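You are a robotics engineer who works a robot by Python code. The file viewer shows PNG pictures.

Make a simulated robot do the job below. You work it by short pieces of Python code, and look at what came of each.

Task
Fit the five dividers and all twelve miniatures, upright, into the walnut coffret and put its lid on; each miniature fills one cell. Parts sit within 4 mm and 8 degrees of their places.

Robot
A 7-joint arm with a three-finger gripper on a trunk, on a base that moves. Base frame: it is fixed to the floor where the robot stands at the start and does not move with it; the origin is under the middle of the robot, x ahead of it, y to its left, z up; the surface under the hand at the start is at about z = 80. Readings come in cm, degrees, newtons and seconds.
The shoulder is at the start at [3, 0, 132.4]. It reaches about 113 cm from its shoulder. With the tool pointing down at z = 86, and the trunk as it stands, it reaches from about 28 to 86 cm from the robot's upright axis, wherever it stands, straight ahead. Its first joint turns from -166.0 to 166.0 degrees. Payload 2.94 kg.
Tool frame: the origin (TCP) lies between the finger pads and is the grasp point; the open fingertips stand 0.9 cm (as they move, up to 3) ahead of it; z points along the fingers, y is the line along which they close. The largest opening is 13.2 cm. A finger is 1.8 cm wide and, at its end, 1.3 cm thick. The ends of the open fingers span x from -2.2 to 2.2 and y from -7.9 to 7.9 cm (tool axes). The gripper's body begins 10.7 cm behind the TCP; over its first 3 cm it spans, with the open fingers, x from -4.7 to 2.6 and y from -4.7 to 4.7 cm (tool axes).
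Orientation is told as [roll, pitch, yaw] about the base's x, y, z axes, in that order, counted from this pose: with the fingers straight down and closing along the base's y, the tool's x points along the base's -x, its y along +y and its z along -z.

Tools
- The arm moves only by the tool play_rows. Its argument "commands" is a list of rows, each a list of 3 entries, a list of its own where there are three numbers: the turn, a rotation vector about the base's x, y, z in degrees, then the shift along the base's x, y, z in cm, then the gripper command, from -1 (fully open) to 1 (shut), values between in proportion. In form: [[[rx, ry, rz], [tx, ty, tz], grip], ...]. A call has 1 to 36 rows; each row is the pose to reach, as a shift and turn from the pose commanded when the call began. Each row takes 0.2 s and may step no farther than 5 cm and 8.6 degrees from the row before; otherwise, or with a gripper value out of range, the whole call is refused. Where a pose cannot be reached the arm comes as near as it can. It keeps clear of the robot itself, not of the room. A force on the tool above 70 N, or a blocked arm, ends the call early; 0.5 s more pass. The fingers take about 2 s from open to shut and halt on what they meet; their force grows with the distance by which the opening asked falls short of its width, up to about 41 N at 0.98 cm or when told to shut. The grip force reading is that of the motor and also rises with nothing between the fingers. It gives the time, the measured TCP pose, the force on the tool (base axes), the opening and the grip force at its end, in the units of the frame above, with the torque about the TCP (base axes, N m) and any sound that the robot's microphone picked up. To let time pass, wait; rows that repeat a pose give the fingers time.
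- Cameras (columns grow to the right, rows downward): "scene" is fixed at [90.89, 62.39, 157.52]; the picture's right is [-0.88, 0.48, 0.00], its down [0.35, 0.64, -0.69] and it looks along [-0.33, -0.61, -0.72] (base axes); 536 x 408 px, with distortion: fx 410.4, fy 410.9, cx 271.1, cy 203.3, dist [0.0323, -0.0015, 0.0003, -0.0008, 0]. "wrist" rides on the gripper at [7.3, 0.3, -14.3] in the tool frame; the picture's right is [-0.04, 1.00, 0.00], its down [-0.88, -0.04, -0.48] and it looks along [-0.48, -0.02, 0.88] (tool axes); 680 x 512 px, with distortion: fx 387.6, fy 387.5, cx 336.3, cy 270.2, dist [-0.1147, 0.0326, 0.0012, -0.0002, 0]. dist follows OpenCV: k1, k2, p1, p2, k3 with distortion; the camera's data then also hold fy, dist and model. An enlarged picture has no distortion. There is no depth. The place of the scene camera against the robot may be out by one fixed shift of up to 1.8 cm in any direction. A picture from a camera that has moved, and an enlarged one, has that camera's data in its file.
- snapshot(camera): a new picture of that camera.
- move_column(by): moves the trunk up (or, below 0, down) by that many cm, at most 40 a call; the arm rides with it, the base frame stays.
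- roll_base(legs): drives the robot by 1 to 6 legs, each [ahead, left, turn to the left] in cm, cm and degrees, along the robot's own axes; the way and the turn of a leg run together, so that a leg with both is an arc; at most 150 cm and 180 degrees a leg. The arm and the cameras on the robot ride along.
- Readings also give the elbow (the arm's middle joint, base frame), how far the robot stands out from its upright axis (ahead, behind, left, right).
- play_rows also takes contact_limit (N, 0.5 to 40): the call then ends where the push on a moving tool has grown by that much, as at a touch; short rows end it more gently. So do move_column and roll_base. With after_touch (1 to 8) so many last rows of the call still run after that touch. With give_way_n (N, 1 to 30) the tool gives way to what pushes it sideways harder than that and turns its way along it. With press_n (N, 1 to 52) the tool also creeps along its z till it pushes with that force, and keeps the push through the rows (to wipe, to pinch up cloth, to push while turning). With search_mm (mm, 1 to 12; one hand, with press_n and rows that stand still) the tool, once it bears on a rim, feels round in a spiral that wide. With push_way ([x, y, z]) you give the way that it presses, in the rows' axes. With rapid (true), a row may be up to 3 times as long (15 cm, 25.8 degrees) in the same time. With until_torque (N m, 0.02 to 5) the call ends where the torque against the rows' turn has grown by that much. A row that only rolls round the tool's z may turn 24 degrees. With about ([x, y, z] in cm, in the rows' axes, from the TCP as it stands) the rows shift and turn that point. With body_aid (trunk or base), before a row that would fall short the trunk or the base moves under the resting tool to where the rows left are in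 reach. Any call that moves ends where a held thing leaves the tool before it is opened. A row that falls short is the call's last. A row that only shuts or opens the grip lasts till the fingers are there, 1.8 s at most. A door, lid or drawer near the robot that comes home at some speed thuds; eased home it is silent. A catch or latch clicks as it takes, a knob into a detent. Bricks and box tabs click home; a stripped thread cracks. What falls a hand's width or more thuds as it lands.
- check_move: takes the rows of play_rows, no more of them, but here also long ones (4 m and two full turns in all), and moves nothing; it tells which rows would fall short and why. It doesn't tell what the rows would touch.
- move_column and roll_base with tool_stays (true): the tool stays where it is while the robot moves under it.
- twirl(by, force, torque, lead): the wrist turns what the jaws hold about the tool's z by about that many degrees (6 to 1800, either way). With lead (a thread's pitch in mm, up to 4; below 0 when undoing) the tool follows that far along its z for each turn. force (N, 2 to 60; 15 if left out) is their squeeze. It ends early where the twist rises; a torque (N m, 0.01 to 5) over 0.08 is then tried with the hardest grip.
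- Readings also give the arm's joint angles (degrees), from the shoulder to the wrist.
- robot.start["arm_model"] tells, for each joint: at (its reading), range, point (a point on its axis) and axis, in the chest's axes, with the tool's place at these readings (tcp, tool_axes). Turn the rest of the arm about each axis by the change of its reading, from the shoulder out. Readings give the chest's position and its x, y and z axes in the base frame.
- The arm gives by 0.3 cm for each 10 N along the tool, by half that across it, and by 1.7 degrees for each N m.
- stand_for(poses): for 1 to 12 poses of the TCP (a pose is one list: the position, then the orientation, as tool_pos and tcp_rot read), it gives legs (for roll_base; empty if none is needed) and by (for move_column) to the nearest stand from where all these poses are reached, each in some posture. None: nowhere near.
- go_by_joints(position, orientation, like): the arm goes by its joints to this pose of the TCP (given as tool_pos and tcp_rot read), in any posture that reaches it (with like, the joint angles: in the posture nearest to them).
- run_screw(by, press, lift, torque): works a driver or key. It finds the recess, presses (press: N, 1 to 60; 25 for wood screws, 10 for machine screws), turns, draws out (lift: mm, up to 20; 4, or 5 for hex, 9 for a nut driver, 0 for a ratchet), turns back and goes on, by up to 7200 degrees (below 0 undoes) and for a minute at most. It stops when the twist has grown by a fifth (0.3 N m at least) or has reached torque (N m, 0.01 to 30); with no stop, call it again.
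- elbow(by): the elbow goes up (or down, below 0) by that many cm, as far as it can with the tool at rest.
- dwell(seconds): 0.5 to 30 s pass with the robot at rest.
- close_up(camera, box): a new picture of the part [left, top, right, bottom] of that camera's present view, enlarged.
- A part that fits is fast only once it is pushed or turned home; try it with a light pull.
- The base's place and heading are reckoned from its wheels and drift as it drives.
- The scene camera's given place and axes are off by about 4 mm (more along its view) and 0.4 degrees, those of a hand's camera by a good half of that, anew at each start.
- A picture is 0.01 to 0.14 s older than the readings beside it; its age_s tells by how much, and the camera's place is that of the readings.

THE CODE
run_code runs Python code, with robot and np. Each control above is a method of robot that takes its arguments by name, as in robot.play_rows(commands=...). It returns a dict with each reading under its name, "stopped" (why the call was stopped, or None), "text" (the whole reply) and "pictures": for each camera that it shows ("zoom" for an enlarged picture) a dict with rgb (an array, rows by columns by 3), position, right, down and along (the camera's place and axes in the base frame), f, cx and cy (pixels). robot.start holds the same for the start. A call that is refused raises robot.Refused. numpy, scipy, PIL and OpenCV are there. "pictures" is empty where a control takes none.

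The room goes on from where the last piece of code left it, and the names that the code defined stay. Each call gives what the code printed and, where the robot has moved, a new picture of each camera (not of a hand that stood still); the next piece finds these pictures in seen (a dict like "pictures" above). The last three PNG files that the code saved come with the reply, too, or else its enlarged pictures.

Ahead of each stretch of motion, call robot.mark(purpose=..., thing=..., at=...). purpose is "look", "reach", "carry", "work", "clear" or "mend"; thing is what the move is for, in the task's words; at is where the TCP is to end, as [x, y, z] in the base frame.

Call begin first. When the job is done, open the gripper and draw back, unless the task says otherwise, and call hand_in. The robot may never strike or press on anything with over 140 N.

Request:
begin()

```text
The code runs in /workdir/runs/start0.
time_s: 0.0
tool_pos: [46.08, -27.17, 110.77]
tcp_rot: [0.1, 0.1, 0.0]
ft_force: [-0.4, 0.4, 0.2]
torque: [0.02, 0.01, 0.01]
finger_gap: 13.2
grasp_force: 0.1
joint angles: [32.4, 11.6, 29.7, 101.7, 0.1, 36.8, -32.5]
elbow: [21.76, -11.88, 168.29]
trunk travel left (down, up): [-38.8, 15.2]
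robot x, y, heading: [0.03, -0.25, 0.2]
stands out: [52.8, 27.0, 27.2, 36.1]
chest position: [0.46, -0.24, 132.39]
chest axes: [[1.0, 0.0, -0.0038], [0.0, 1.0, 0.0011], [0.0038, -0.0011, 1.0]]
at 0 s; pictures: scene, wrist
```

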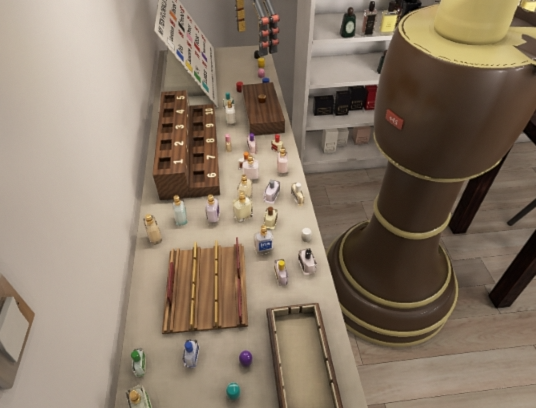

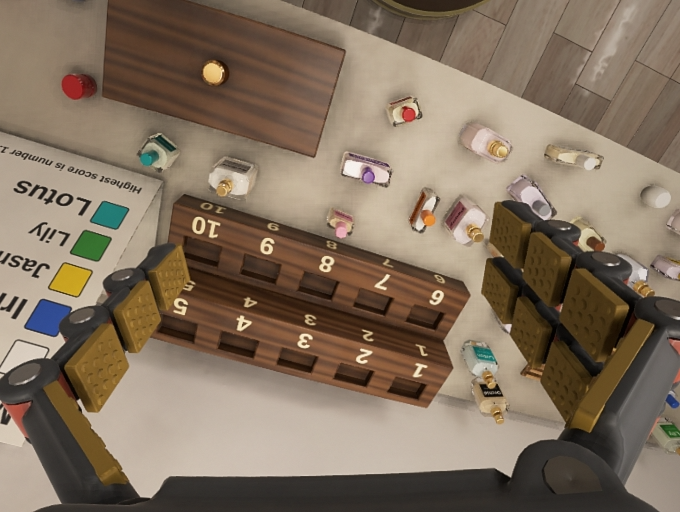

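```python
print(robot.start.keys())
for k,v in robot.start.items():
    if k not in ('pictures',): print(k, v)
for c,p in robot.start['pictures'].items():
    print(c, {k:(v if k!='rgb' else v.shape) for k,v in p.items()})
from PIL import Image
import os
r=robot.close_up(camera='scene', box=[120,200,380,408])
print(r['text'])
z=r['pictures']['zoom']; print({k:(v if k!='rgb' else v.shape) for k,v in z.items()})
r=robot.close_up(camera='scene', box=[130,80,350,290])
```

```text
dict_keys(['stopped', 'text', 'time_s', 'tool_pos', 'tcp_rot', 'ft_force', 'torque', 'finger_gap', 'grasp_force', 'joint angles', 'elbow', 'trunk travel left (down, up)', 'robot x, y, heading', 'stands out', 'chest position', 'chest axes', 'pictures', 'arm_model'])
stopped None
text time_s: 0.0
tool_pos: [46.08, -27.17, 110.77]
tcp_rot: [0.1, 0.1, 0.0]
ft_force: [-0.4, 0.4, 0.2]
torque: [0.02, 0.01, 0.01]
finger_gap: 13.2
grasp_force: 0.1
joint angles: [32.4, 11.6, 29.7, 101.7, 0.1, 36.8, -32.5]
elbow: [21.76, -11.88, 168.29]
trunk travel left (down, up): [-38.8, 15.2]
robot x, y, heading: [0.03, -0.25, 0.2]
stands out: [52.8, 27.0, 27.2, 36.1]
chest position: [0.46, -0.24, 132.39]
chest axes: [[1.0, 0.0, -0.0038], [0.0, 1.0, 0.0011], [0.0038, -0.0011, 1.0]]
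time_s 0.0
tool_pos [46.08, -27.17, 110.77]
tcp_rot [0.1, 0.1, 0.0]
ft_force [-0.4, 0.4, 0.2]
torque [0.02, 0.01, 0.01]
finger_gap 13.2
grasp_force 0.1
joint angles [32.4, 11.6, 29.7, 101.7, 0.1, 36.8, -32.5]
elbow [21.76, -11.88, 168.29]
trunk travel left (down, up) [-38.8, 15.2]
robot x, y, heading [0.03, -0.25, 0.2]
stands out [52.8, 27.0, 27.2, 36.1]
chest position [0.46, -0.24, 132.39]
chest axes [[1.0, 0.0, -0.0038], [0.0, 1.0, 0.0011], [0.0038, -0.0011, 1.0]]
arm_model {'at': [32.42, 11.61, 29.7, 101.74, 0.12, 36.82, -32.52], 'range': [[-164.0, 164.0], [-84.0, 118.0], [-26.0, 95.0], [2.0, 147.0], [-164.0, 164.0], [-115.0, 115.0], [-172.0, 172.0]], 'point': [[2.57, 0.13, -17.68], [2.5, 0.15, 0.12], [6.22, -2.24, 22.04], [21.26, -11.81, 36.16], [30.8, -17.86, 28.14], [45.12, -26.93, 5.78], [45.17, -26.94, -1.22]], 'axis': [[0.0038, -0.0011, -1.0], [0.5361, 0.8441, 0.0011], [0.5361, 0.8441, 0.0011], [0.5361, 0.8441, 0.0011], [0.5105, -0.3232, -0.7968], [0.5376, 0.8432, 0.0024], [0.0065, -0.0013, -1.0]], 'slides': [False, False, False, False, False, False, False], 'tcp': [45.3, -26.97, -21.02], 'tool_axes': [[-1.0, 0.0, -0.0065], [0.0, 1.0, -0.0013], [0.0065, -0.0013, -1.0]]}
scene {'position': array([ 90.89,  62.39, 157.52]), 'right': array([-0.8781,  0.4786,  0.    ]), 'down': array([ 0.3464,  0.6355, -0.6901]), 'along': array([-0.3302, -0.6059, -0.7237]), 'f': 410.4, 'cx': 271.1, 'cy': 203.3, 'fy': 410.9, 'dist': array([ 0.0323, -0.0015,  0.0003, -0.0008,  0.    ]), 'model': 'radial', 'age_s': 0.107, 'rgb': (408, 536, 3)}
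wrist {'position': array([ 38.89, -26.96, 125.19]), 'right': array([ 4.180e-02,  9.992e-01, -4.000e-04]), 'down': array([ 0.8795, -0.0365,  0.4745]), 'along': array([ 0.4741, -0.0203, -0.8802]), 'f': 387.6, 'cx': 336.3, 'cy': 270.2, 'fy': 387.5, 'dist': array([-0.1147,  0.0326,  0.0012, -0.0002,  0.    ]), 'model': 'radial', 'age_s': 0.028, 'rgb': (512, 680, 3)}
1.98 times; it has an f, cx and cy of its own
{'position': array([ 90.89,  62.39, 157.52]), 'right': array([-0.8781,  0.4786,  0.    ]), 'down': array([ 0.3464,  0.6355, -0.6901]), 'along': array([-0.3302, -0.6059, -0.7237]), 'f': 813.4, 'cx': 309.1, 'cy': 6.4, 'age_s': 0.107, 'rgb': (408, 536, 3)}
at 0 s; pictures: 002_zoom.png, 003_zoom.png
```

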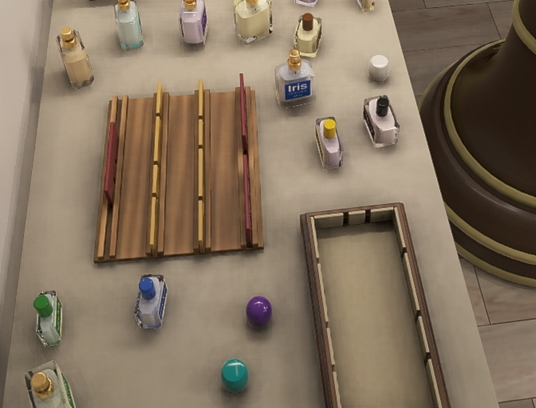

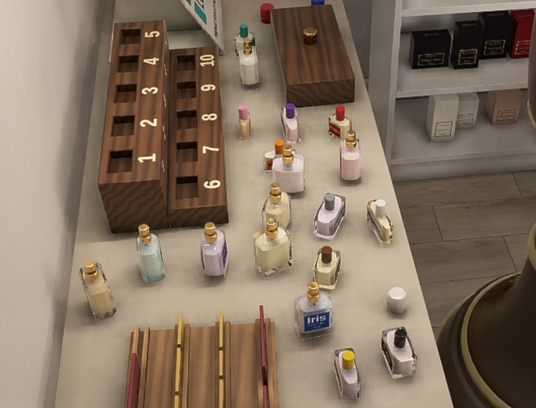

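```python
import cv2, pickle
PICS={}
def zoom(cam, box, name=None):
    r=robot.close_up(camera=cam, box=box)
    z=r['pictures']['zoom']
    if name: PICS[name]=z
    return z
def save(z,name,scale=2):
    im=Image.fromarray(z['rgb'] if isinstance(z,dict) else z)
    im=im.resize((int(im.width*scale),int(im.height*scale)),Image.LANCZOS)
    im.save(name)
PICS['s0']=robot.start['pictures']['scene']; PICS['w0']=robot.start['pictures']['wrist']
save(zoom('scene',[250,290,370,408],'a'),'a.png')
save(zoom('scene',[150,230,280,340],'b'),'b.png')
save(zoom('scene',[110,310,270,408],'c'),'c.png')
```

```text
at 0 s; pictures: a.png, b.png, c.png
```

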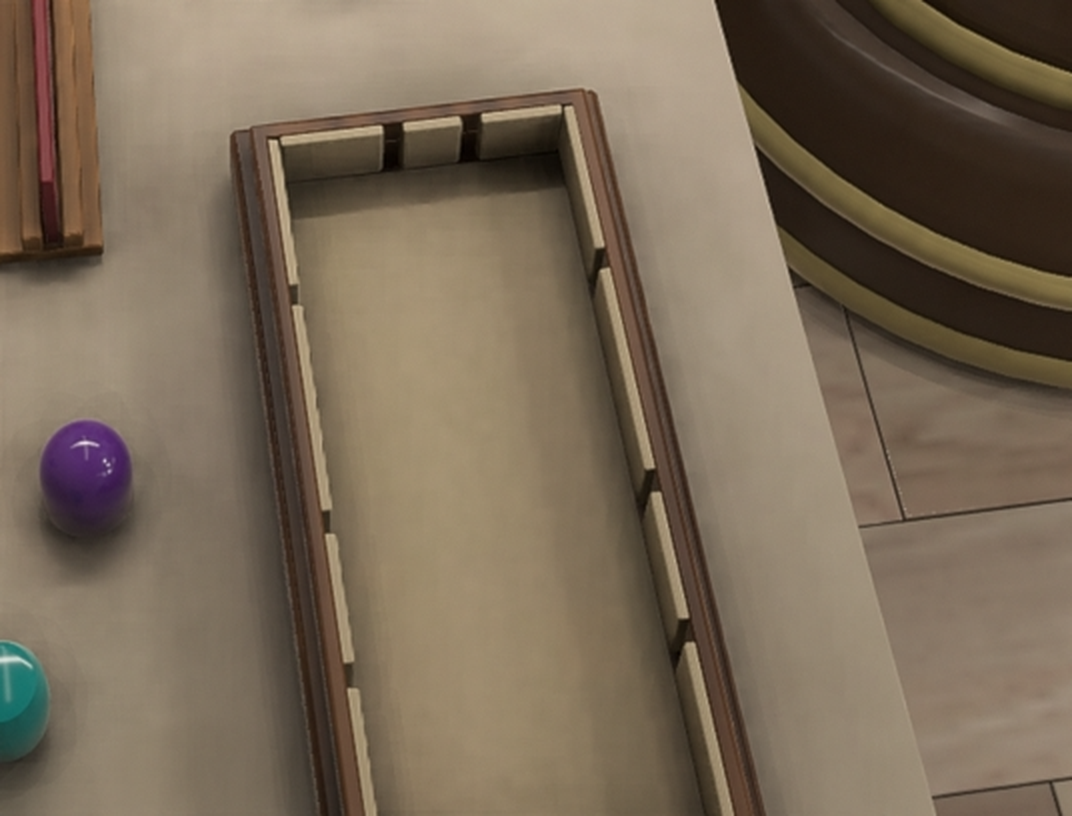

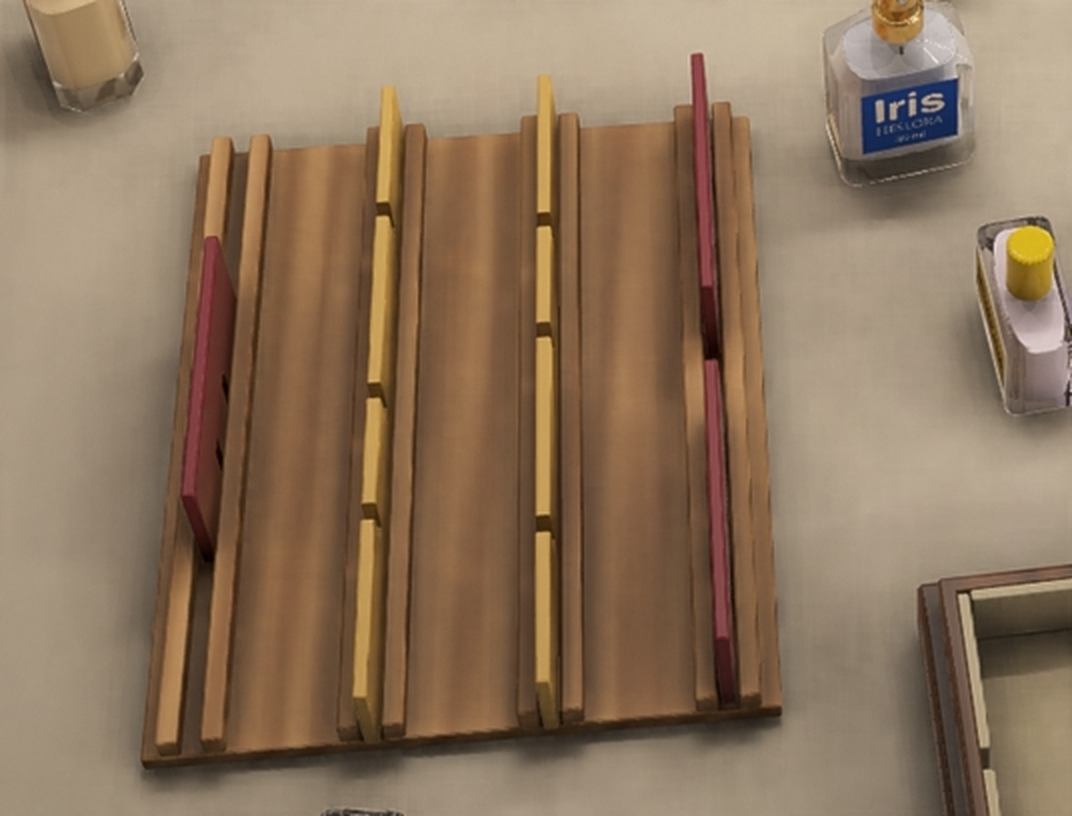

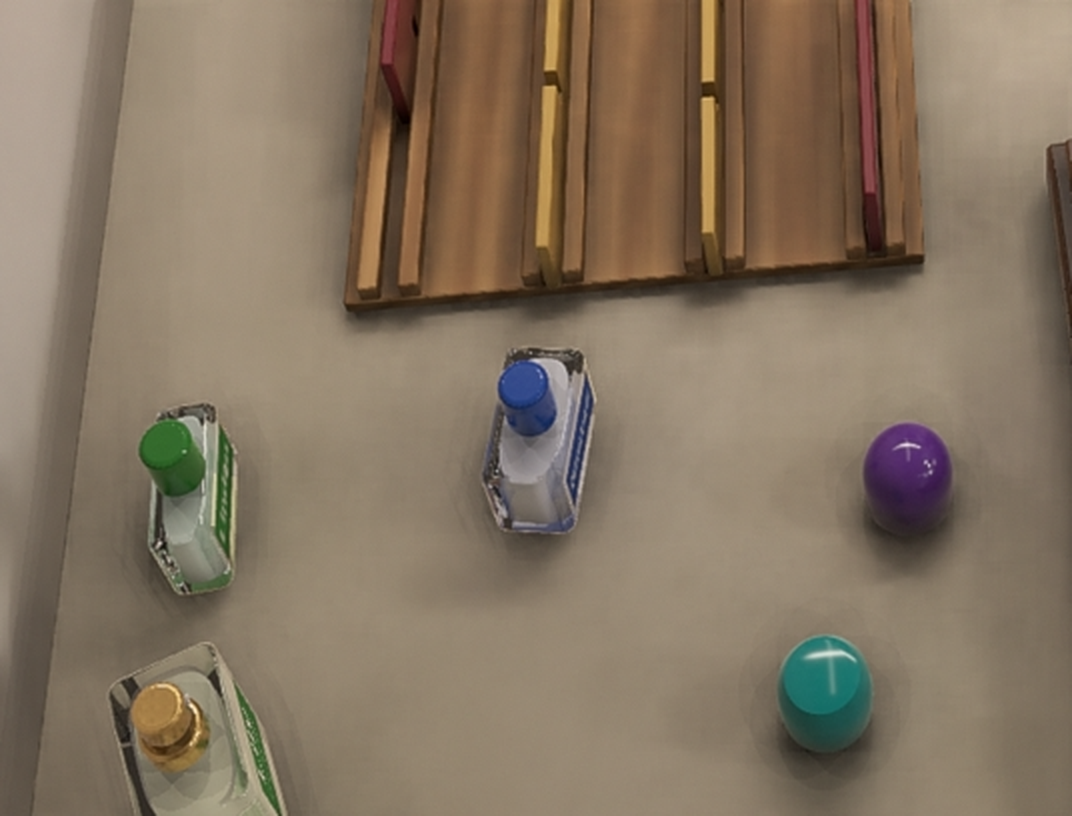

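```python
save(zoom('scene',[220,195,330,290],'d'),'a.png')
save(zoom('scene',[215,125,320,215],'e'),'b.png')
save(zoom('scene',[200,50,310,140],'f'),'c.png')
```

```text
at 0 s; pictures: a.png, b.png, c.png
```

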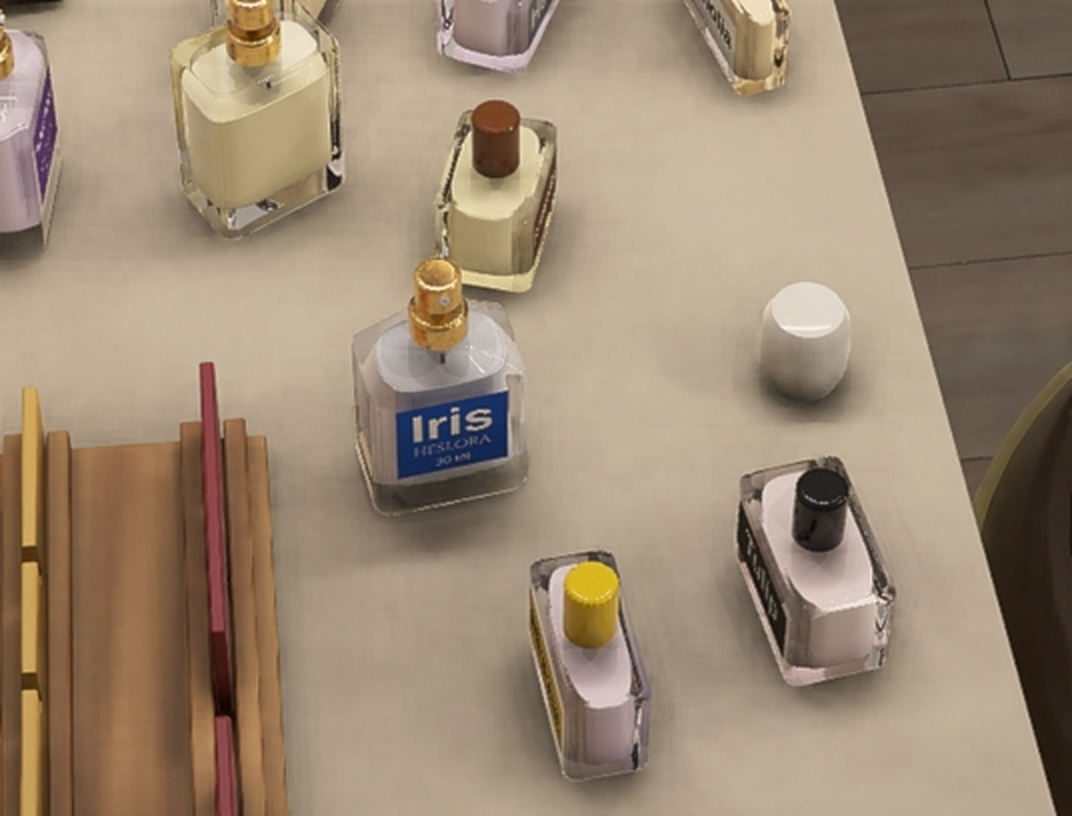

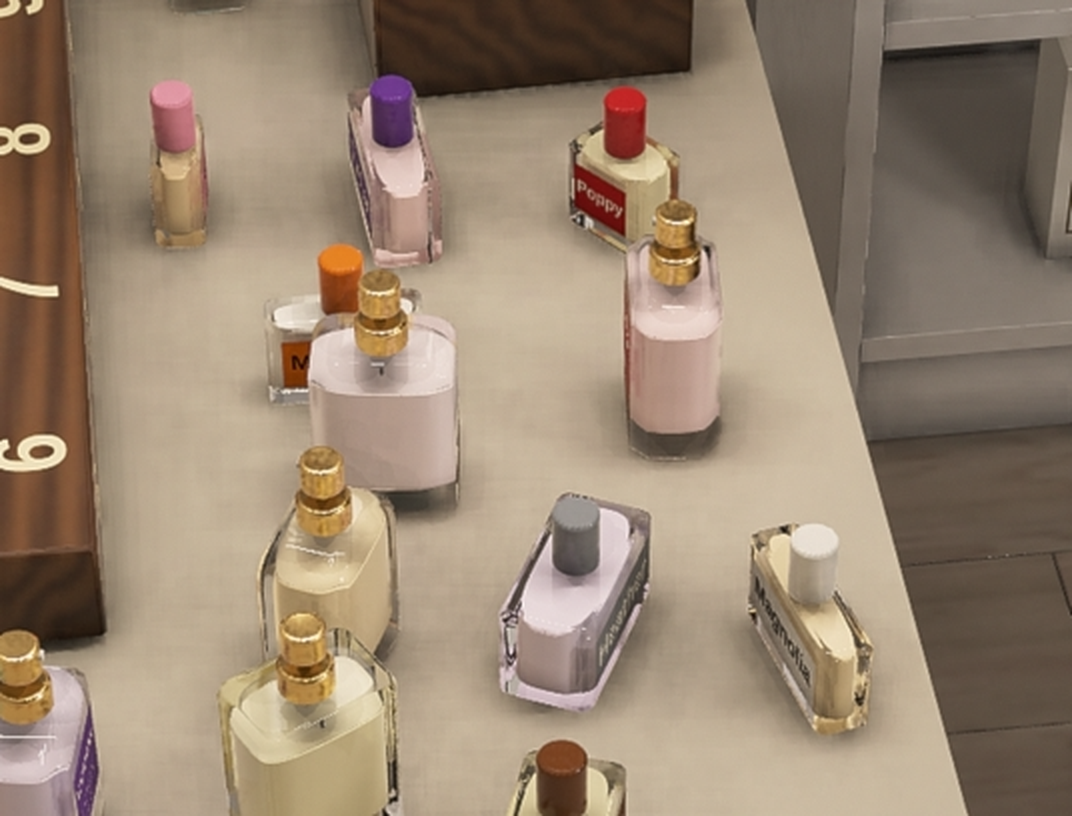

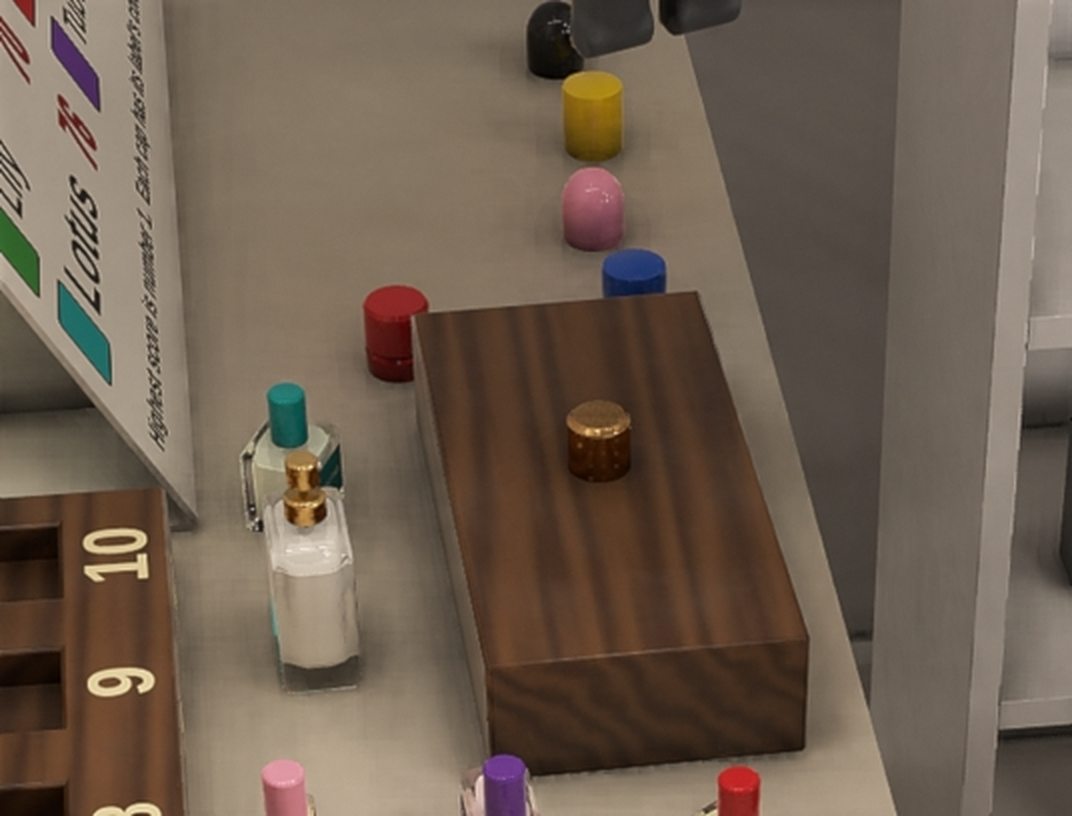

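```python
save(zoom('wrist',[320,80,540,260],'g'),'a.png',1.7)
save(zoom('wrist',[480,120,680,300],'h'),'b.png',1.7)
save(zoom('wrist',[40,0,360,240],'i'),'c.png',1.7)
```

```text
at 0 s; pictures: a.png, b.png, c.png
```

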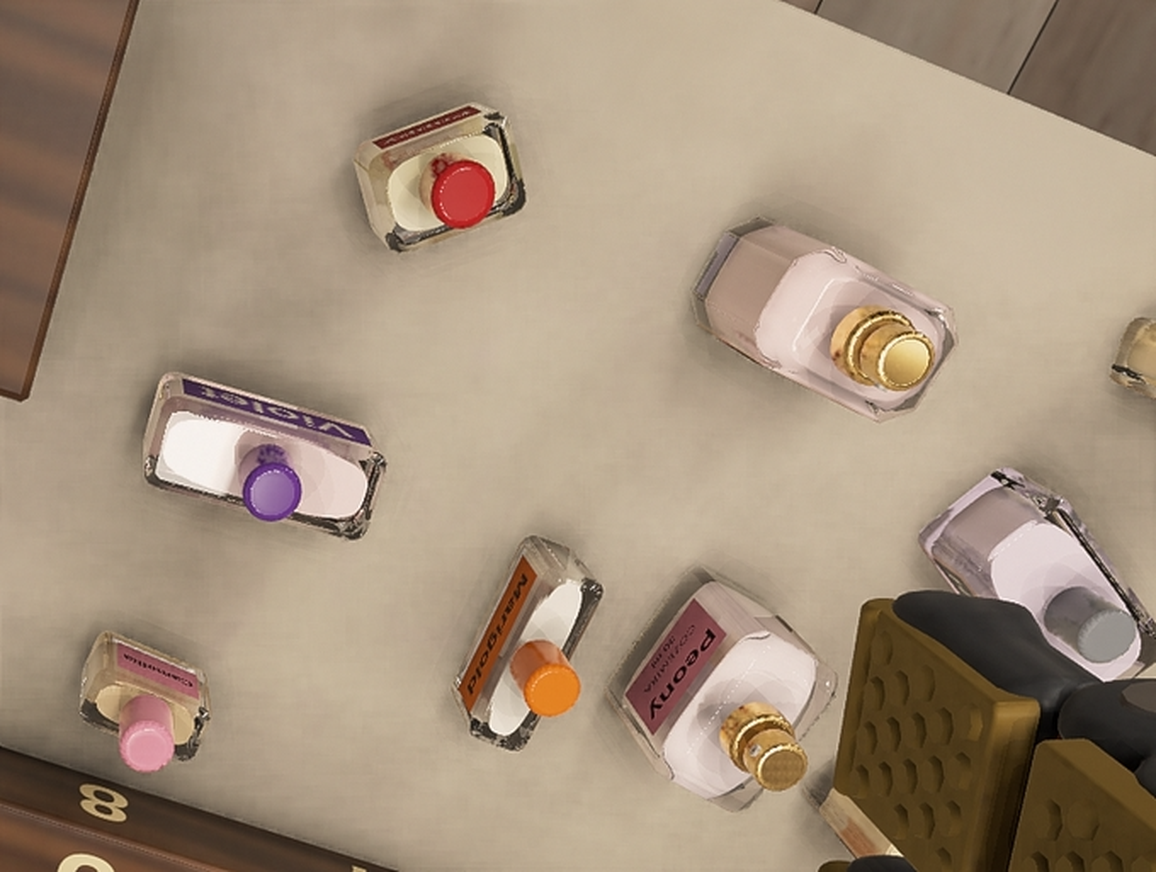

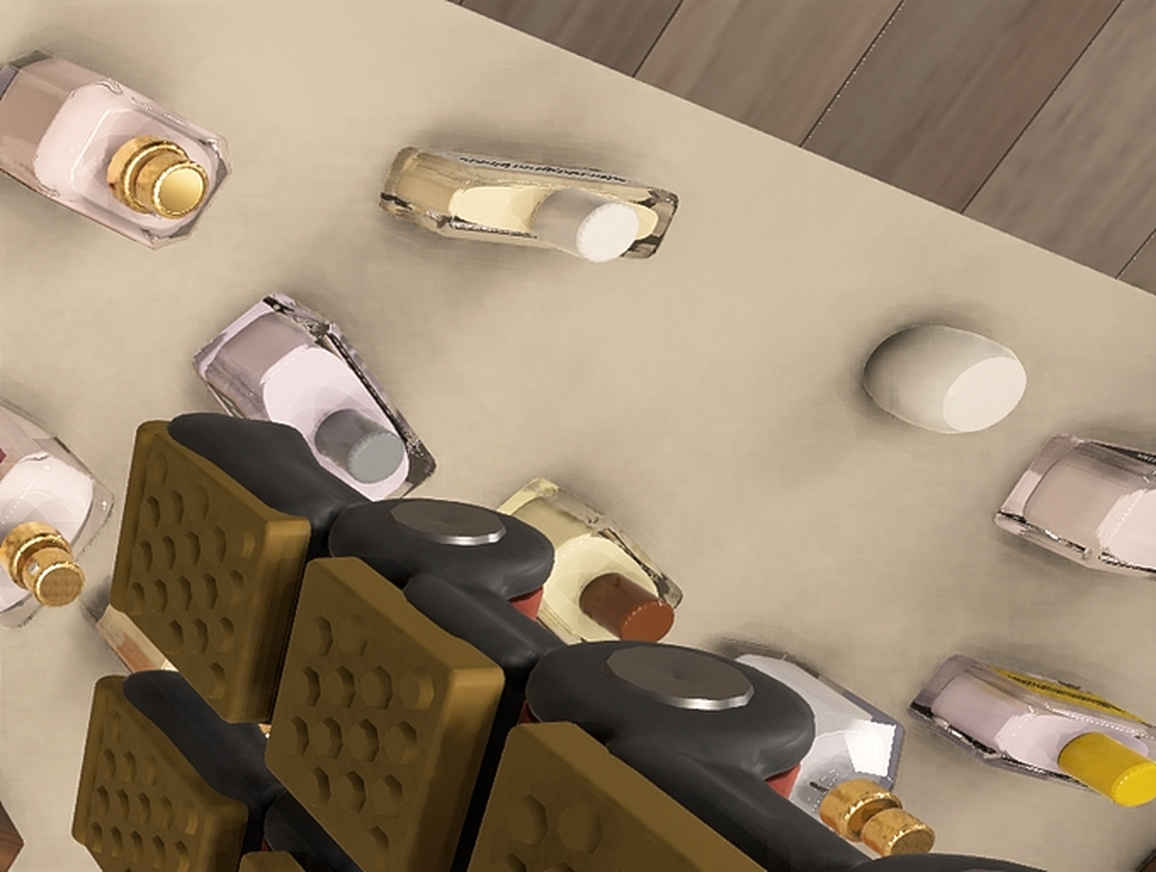

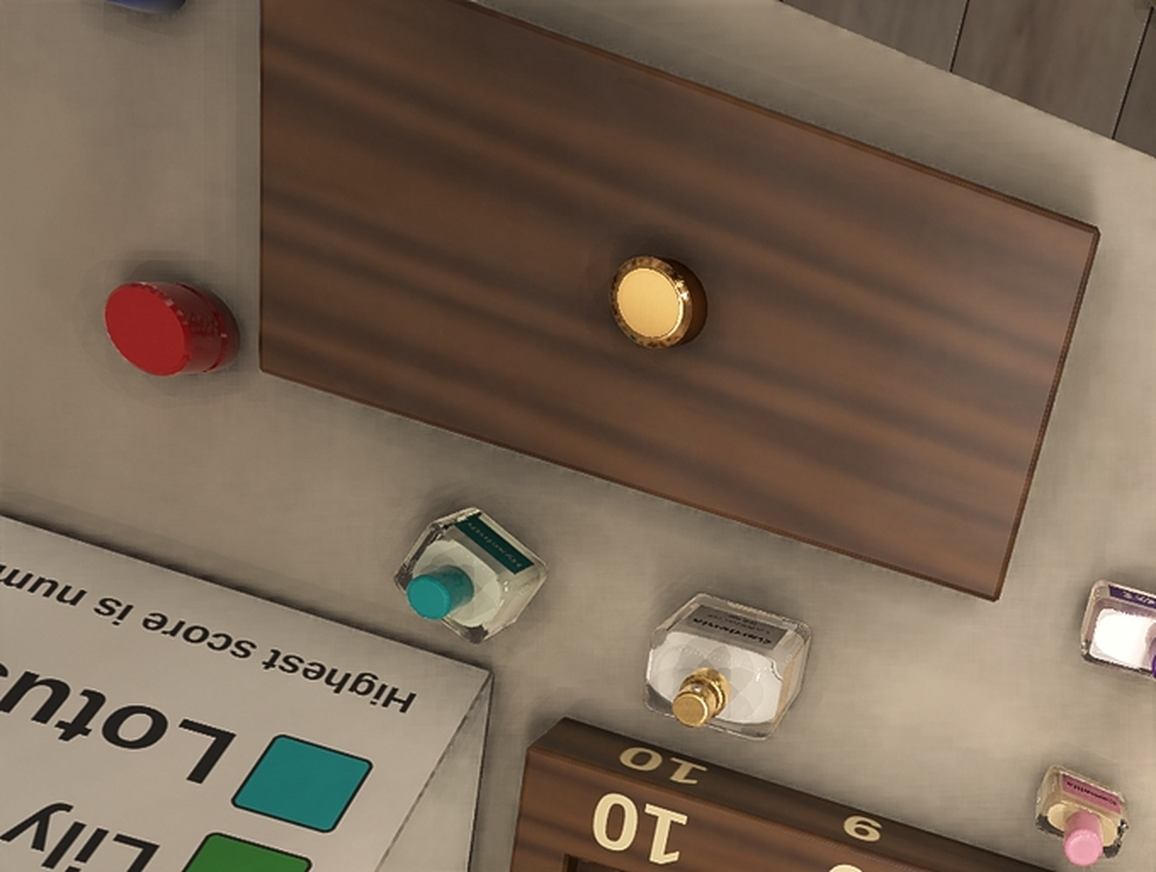

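```python
from scipy.spatial.transform import Rotation as Rot
from scipy.optimize import least_squares
np.set_printoptions(precision=2, suppress=True, linewidth=160)
def ray(p,u,v):
    fy=p.get('fy',p['f'])
    if 'dist' in p and p['dist'] is not None:
        K=np.array([[p['f'],0,p['cx']],[0,fy,p['cy']],[0,0,1]])
        x,y=cv2.undistortPointsIter(np.array([[[u,v]]],float),K,np.array(p['dist'],float),None,None,(cv2.TERM_CRITERIA_COUNT|cv2.TERM_CRITERIA_EPS,50,1e-9))[0,0]
    else:
        x=(u-p['cx'])/p['f']; y=(v-p['cy'])/fy
    d=np.array(p['along'])+x*np.array(p['right'])+y*np.array(p['down'])
    return np.array(p['position'],float), d/np.linalg.norm(d)
def onz(p,u,v,z):
    o,d=ray(p,u,v); return o+d*(z-o[2])/d[2]
def proj(p,P):
    P=np.atleast_2d(np.array(P,float))-p['position']
    M=np.array([p['right'],p['down'],p['along']]).T
    c=np.linalg.solve(M,P.T).T
    x=c[:,0]/c[:,2]; y=c[:,1]/c[:,2]
    if 'dist' in p and p['dist'] is not None:
        k1,k2,p1,p2,k3=p['dist']; r2=x*x+y*y; f=1+k1*r2+k2*r2*r2+k3*r2**3
        x,y=x*f+2*p1*x*y+p2*(r2+2*x*x), y*f+p1*(r2+2*y*y)+2*p2*x*y
    return np.c_[p['f']*x+p['cx'], p.get('fy',p['f'])*y+p['cy']]
def tri(rays):
    A=np.zeros((3,3)); b=np.zeros(3)
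    for o,d in rays:
        M=np.eye(3)-np.outer(d,d); A+=M; b+=M@o
    P=np.linalg.solve(A,b)
    return P,[float(np.linalg.norm((np.eye(3)-np.outer(d,d))@(P-o))) for o,d in rays]
def sr(name,u,v,s):
    return ray(PICS[name],(u+.5)/s-.5,(v+.5)/s-.5)
pairs={'red':(('e',625,97),('g',463,194)),'purple':(('e',391,86),('g',272,491)),'pink':(('e',171,93),('g',146,745)),
'orange':(('e',340,256),('g',552,689)),'grey':(('e',576,512),('h',375,456)),'white':(('e',814,540),('h',607,232)),
'brown':(('d',496,116),('h',648,620)),'yellow':(('d',592,581),('h',1134,786)),'teal':(('f',286,393),('i',429,597)),
'knob':(('f',599,418),('i',651,302)),'lidc1':(('f',808,637),('i',1099,232)),'lidc2':(('f',489,669),('i',998,599)),'lidc3':(('f',414,316),('i',262,370)),
'whitecap':(('d',806,310),('h',985,396)),'redcap':(('f',395,301),('i',151,328))}
for k,(a,b) in pairs.items():
    P,e=tri([sr(*a,2),sr(*b,1.7)]); print(k,P,np.round(e,2))
for k,(n,u,v) in {'black':('d',822,487),'blue':('c',524,383),'green':('c',167,445)}.items():
    o,d=sr(n,u,v,2); print(k,o+d*(86-o[2])/d[2])
for n,u,v,z in [('a',232,133,83),('a',596,90,83),('a',762,812,83),('a',320,812,83),('b',143,765,80),('b',781,712,80),('b',748,118,80.5),('b',201,156,80.5),('a',717,0,80),('a',933,812,80),('f',688,40,80)]:
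    o,d=sr(n,u,v,2); print(n,u,v,o+d*(z-o[2])/d[2])
```

```text
red [ 43.54 -20.25  85.69] [0.27 0.27]
purple [ 49.69 -24.28  85.6 ] [0.34 0.34]
pink [ 55.88 -27.39  85.42] [0.39 0.39]
orange [ 54.77 -17.59  85.51] [0.35 0.35]
grey [53.9  -4.54 85.4 ] [0.25 0.25]
white [48.66 -0.43 85.41] [0.18 0.18]
brown [58.68  3.46 85.29] [0.27 0.27]
yellow [64.17 18.25 85.11] [0.12 0.12]
teal [ 46.65 -47.43  85.47] [0.42 0.42]
knob [ 38.9  -38.29  87.28] [0.35 0.35]
lidc1 [ 37.64 -26.19  85.35] [0.24 0.24]
lidc2 [ 47.49 -29.72  85.13] [0.36 0.36]
lidc3 [ 40.14 -50.56  85.14] [0.39 0.39]
whitecap [53.75 11.93 82.99] [0.16 0.16]
redcap [ 39.   -54.61  83.33] [0.48 0.48]
black [58.11 19.01 86.  ]
blue [88.22 26.27 86.  ]
green [97.13 23.36 86.  ]
a 232 133 [71.72 25.3  83.  ]
a 596 90 [61.77 29.14 83.  ]
a 762 812 [69.05 47.66 83.  ]
a 320 812 [78.5  42.51 83.  ]
b 143 765 [91.8 18.5 80. ]
b 781 712 [76.05 25.33 80.  ]
b 748 118 [68.07  6.93 80.5 ]
b 201 156 [83.75  0.08 80.5 ]
a 717 0 [55.58 26.97 80.  ]
a 933 812 [64.37 49.14 80.  ]
f 688 40 [ 16.31 -73.96  80.  ]
at 0 s; pictures: none, as the robot has not moved
```

```python
def zoom_at(cam,P,half,name=None,base=None):
    p=base if base is not None else robot.snapshot(camera=cam)['pictures'][cam]
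    u,v=proj(p,P)[0]
    H,W=p['rgb'].shape[:2]
    hw=half; hh=half*H/W
    u=min(max(u,hw),W-hw); v=min(max(v,hh),H-hh)
    return zoom(cam,[int(round(u-hw)),int(round(v-hh)),int(round(u+hw)),int(round(v+hh))],name)
M0={'red':[43.54,-20.25],'purple':[49.69,-24.28],'pink':[55.88,-27.39],'orange':[54.77,-17.59],'grey':[53.9,-4.54],'white':[48.66,-0.43],'brown':[58.68,3.46],'yellow':[64.17,18.25],'teal':[46.65,-47.43],'black':[58.0,18.6],'blue':[88.2,25.9],'green':[97.2,23.0]}
for k,xy in M0.items():
    zoom_at('scene',xy+[83],45,'s0_'+k,PICS['s0'])
    if k in ('red','purple','pink','orange','teal','white','grey'):
        zoom_at('wrist',xy+[83],57,'w0_'+k,PICS['w0'])
th=np.radians(-21.3); U=np.array([np.cos(th),np.sin(th),0]); V=np.array([-np.sin(th),np.cos(th),0])
def uv(P): P=np.array(P,float); return np.array([P[:2]@U[:2],P[:2]@V[:2]]+list(P[2:]))
s0=PICS['s0']
for nm,(u,v,z) in {'back1':(117,400,80),'back2':(150,160,80),'back3':(166,52,80),'legA':(497,303,0),'legB':(466,240,0),'chair':(510,225,0),'shelf':(310,175,0),'base':(400,346,2)}.items():
    print(nm, uv(onz(s0,u,v,z)))
for k,xy in M0.items(): print(k,uv(xy))
o,d=ray(s0,15,330)
for Uw in (88,90,92): print('switch',uv(o+d*(Uw-o@U)/(d@U)))
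print('cam',uv(s0['position']))
poses=[[97.2,23,88,0,0,-21],[46.65,-47.4,88,0,0,-21],[38.9,-38.3,88,0,0,-21],[72,42,88,0,0,-21],[97.2,23,98,0,0,-21],[46.65,-47.4,98,0,0,-21]]
print(robot.stand_for(poses=poses))
save(zoom('scene',[0,200,270,408]),'a.png',1.5)
save(zoom('scene',[130,0,300,130]),'b.png',1.5)
save(zoom('scene',[300,150,536,408]),'c.png',1.5)
```

```text
back1 [85.91 62.19 80.  ]
back2 [85.16 -3.75 80.  ]
back3 [ 83.58 -69.98  80.  ]
legA [-45.34  12.68   0.  ]
legB [-47.87 -21.43   0.  ]
chair [-73.76 -27.82   0.  ]
shelf [ 18.25 -77.02   0.  ]
base [ 2.91 26.92  2.  ]
red [47.92 -3.05]
purple [55.12 -4.57]
pink [62.01 -5.22]
orange [57.42  3.51]
grey [51.87 15.35]
white [45.49 17.28]
brown [53.41 24.54]
yellow [53.16 40.31]
teal [ 60.69 -27.24]
black [47.28 38.4 ]
blue [72.77 56.17]
green [82.21 56.74]
switch [ 88.    65.38 113.38]
switch [ 90.    63.4  109.98]
switch [ 92.    61.42 106.59]
cam [ 62.02  91.14 157.52]
{'stopped': None, 'text': 'legs: [[30.0, 7.5, 0.0]]\nby: 0.0', 'legs': [[30.0, 7.5, 0.0]], 'by': 0.0, 'pictures': {}}
at 0 s; pictures: scene, wrist, a.png, b.png, c.png
```

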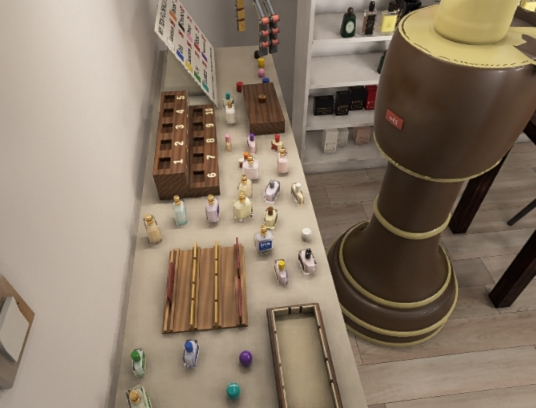

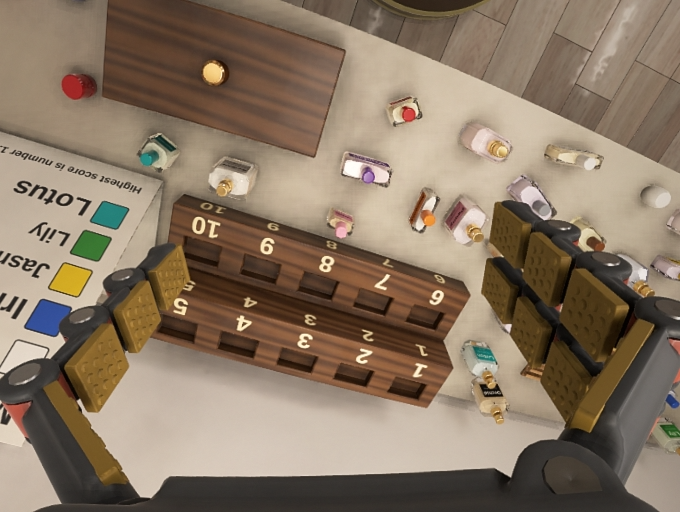

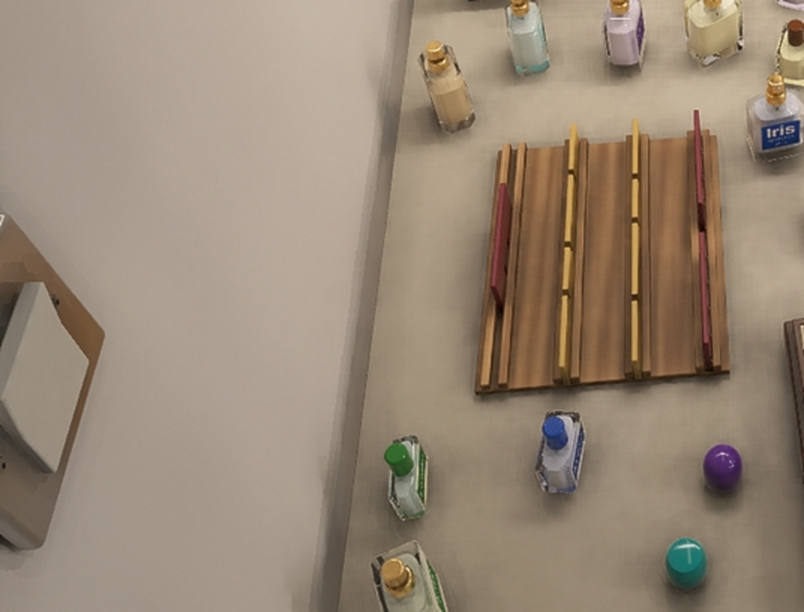

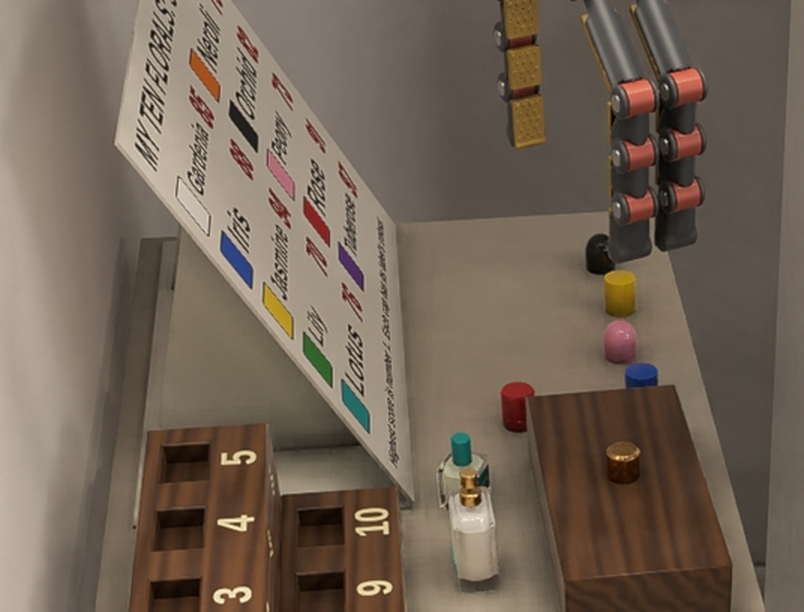

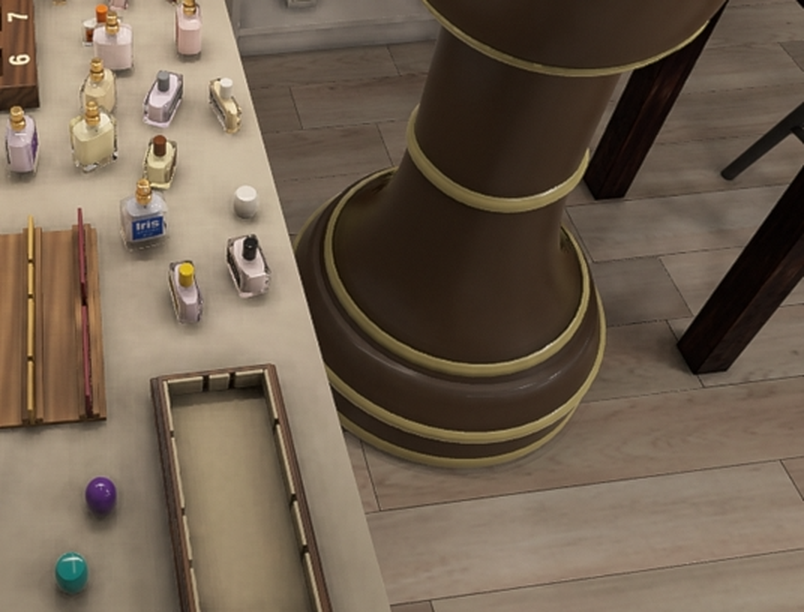

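```python
d=5.5*U+27*V
tp=np.array(robot.start['tool_pos'])
robot.mark(purpose='reach',thing='long divider',at=list(tp+d))
r=robot.roll_base(legs=[[float(d[0]),float(d[1]),0]])
print(r['text'])
LAST=r
```

```text
time_s: 2.6
tool_pos: [60.53, -3.93, 110.72]
tcp_rot: [0.1, 0.1, 0.1]
ft_force: [-0.7, -0.1, 0.2]
torque: [0.02, -0.01, 0.06]
finger_gap: 13.2
grasp_force: 0.0
joint angles: [32.5, 11.6, 29.7, 101.7, 0.1, 36.9, -32.6]
elbow: [36.2, 11.19, 168.23]
trunk travel left (down, up): [-38.8, 15.2]
robot x, y, heading: [14.33, 23.24, 0.2]
stands out: [52.8, 28.7, 27.2, 36.0]
chest position: [14.92, 23.1, 132.3]
chest axes: [[1.0, 0.0017, -0.0039], [-0.0017, 1.0, 0.001], [0.0039, -0.001, 1.0]]
at 3 s; pictures: scene, wrist
```

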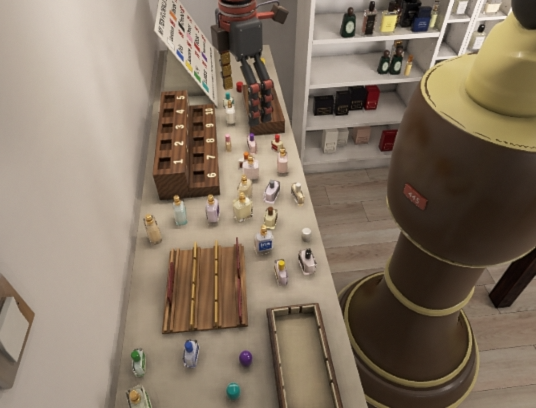

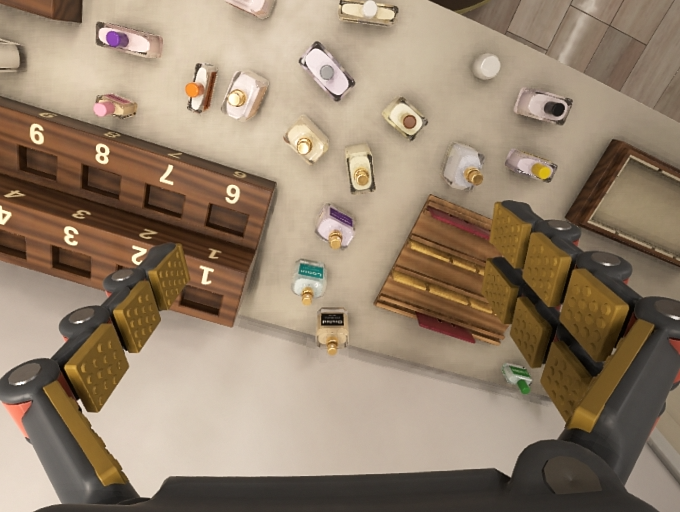

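```python
PICS['w1']=seen['wrist']; PICS['s1']=seen['scene']
for k in ['purple','pink','orange','grey','white','brown','yellow','black','green']:
    zoom_at('wrist',M0[k]+[83],57,'w1_'+k,PICS['w1'])
def mosaic(names,cols,fn,scale=1.0):
    ims=[PICS[n]['rgb'] if isinstance(n,str) else n for n in names]
    h,w=ims[0].shape[:2]
    rows=(len(ims)+cols-1)//cols
    M=np.zeros((rows*h,cols*w,3),np.uint8)
    for i,im in enumerate(ims): M[(i//cols)*h:(i//cols)*h+im.shape[0],(i%cols)*w:(i%cols)*w+im.shape[1]]=im
    save(M,fn,scale)
mosaic(['w1_grey','w1_brown','w1_yellow','w1_black'],2,'a.png')
save(zoom('wrist',[365,185,535,355],'w1_rack'),'b.png',1.7)
save(zoom('scene',[200,0,310,130],'s1_hand'),'c.png',2)
zoom('wrist',[560,130,680,280],'w1_box');zoom('wrist',[110,230,230,350],'w1_fL');zoom('wrist',[470,190,610,330],'w1_fR')
print()
```

```text
at 3 s; pictures: a.png, b.png, c.png
```

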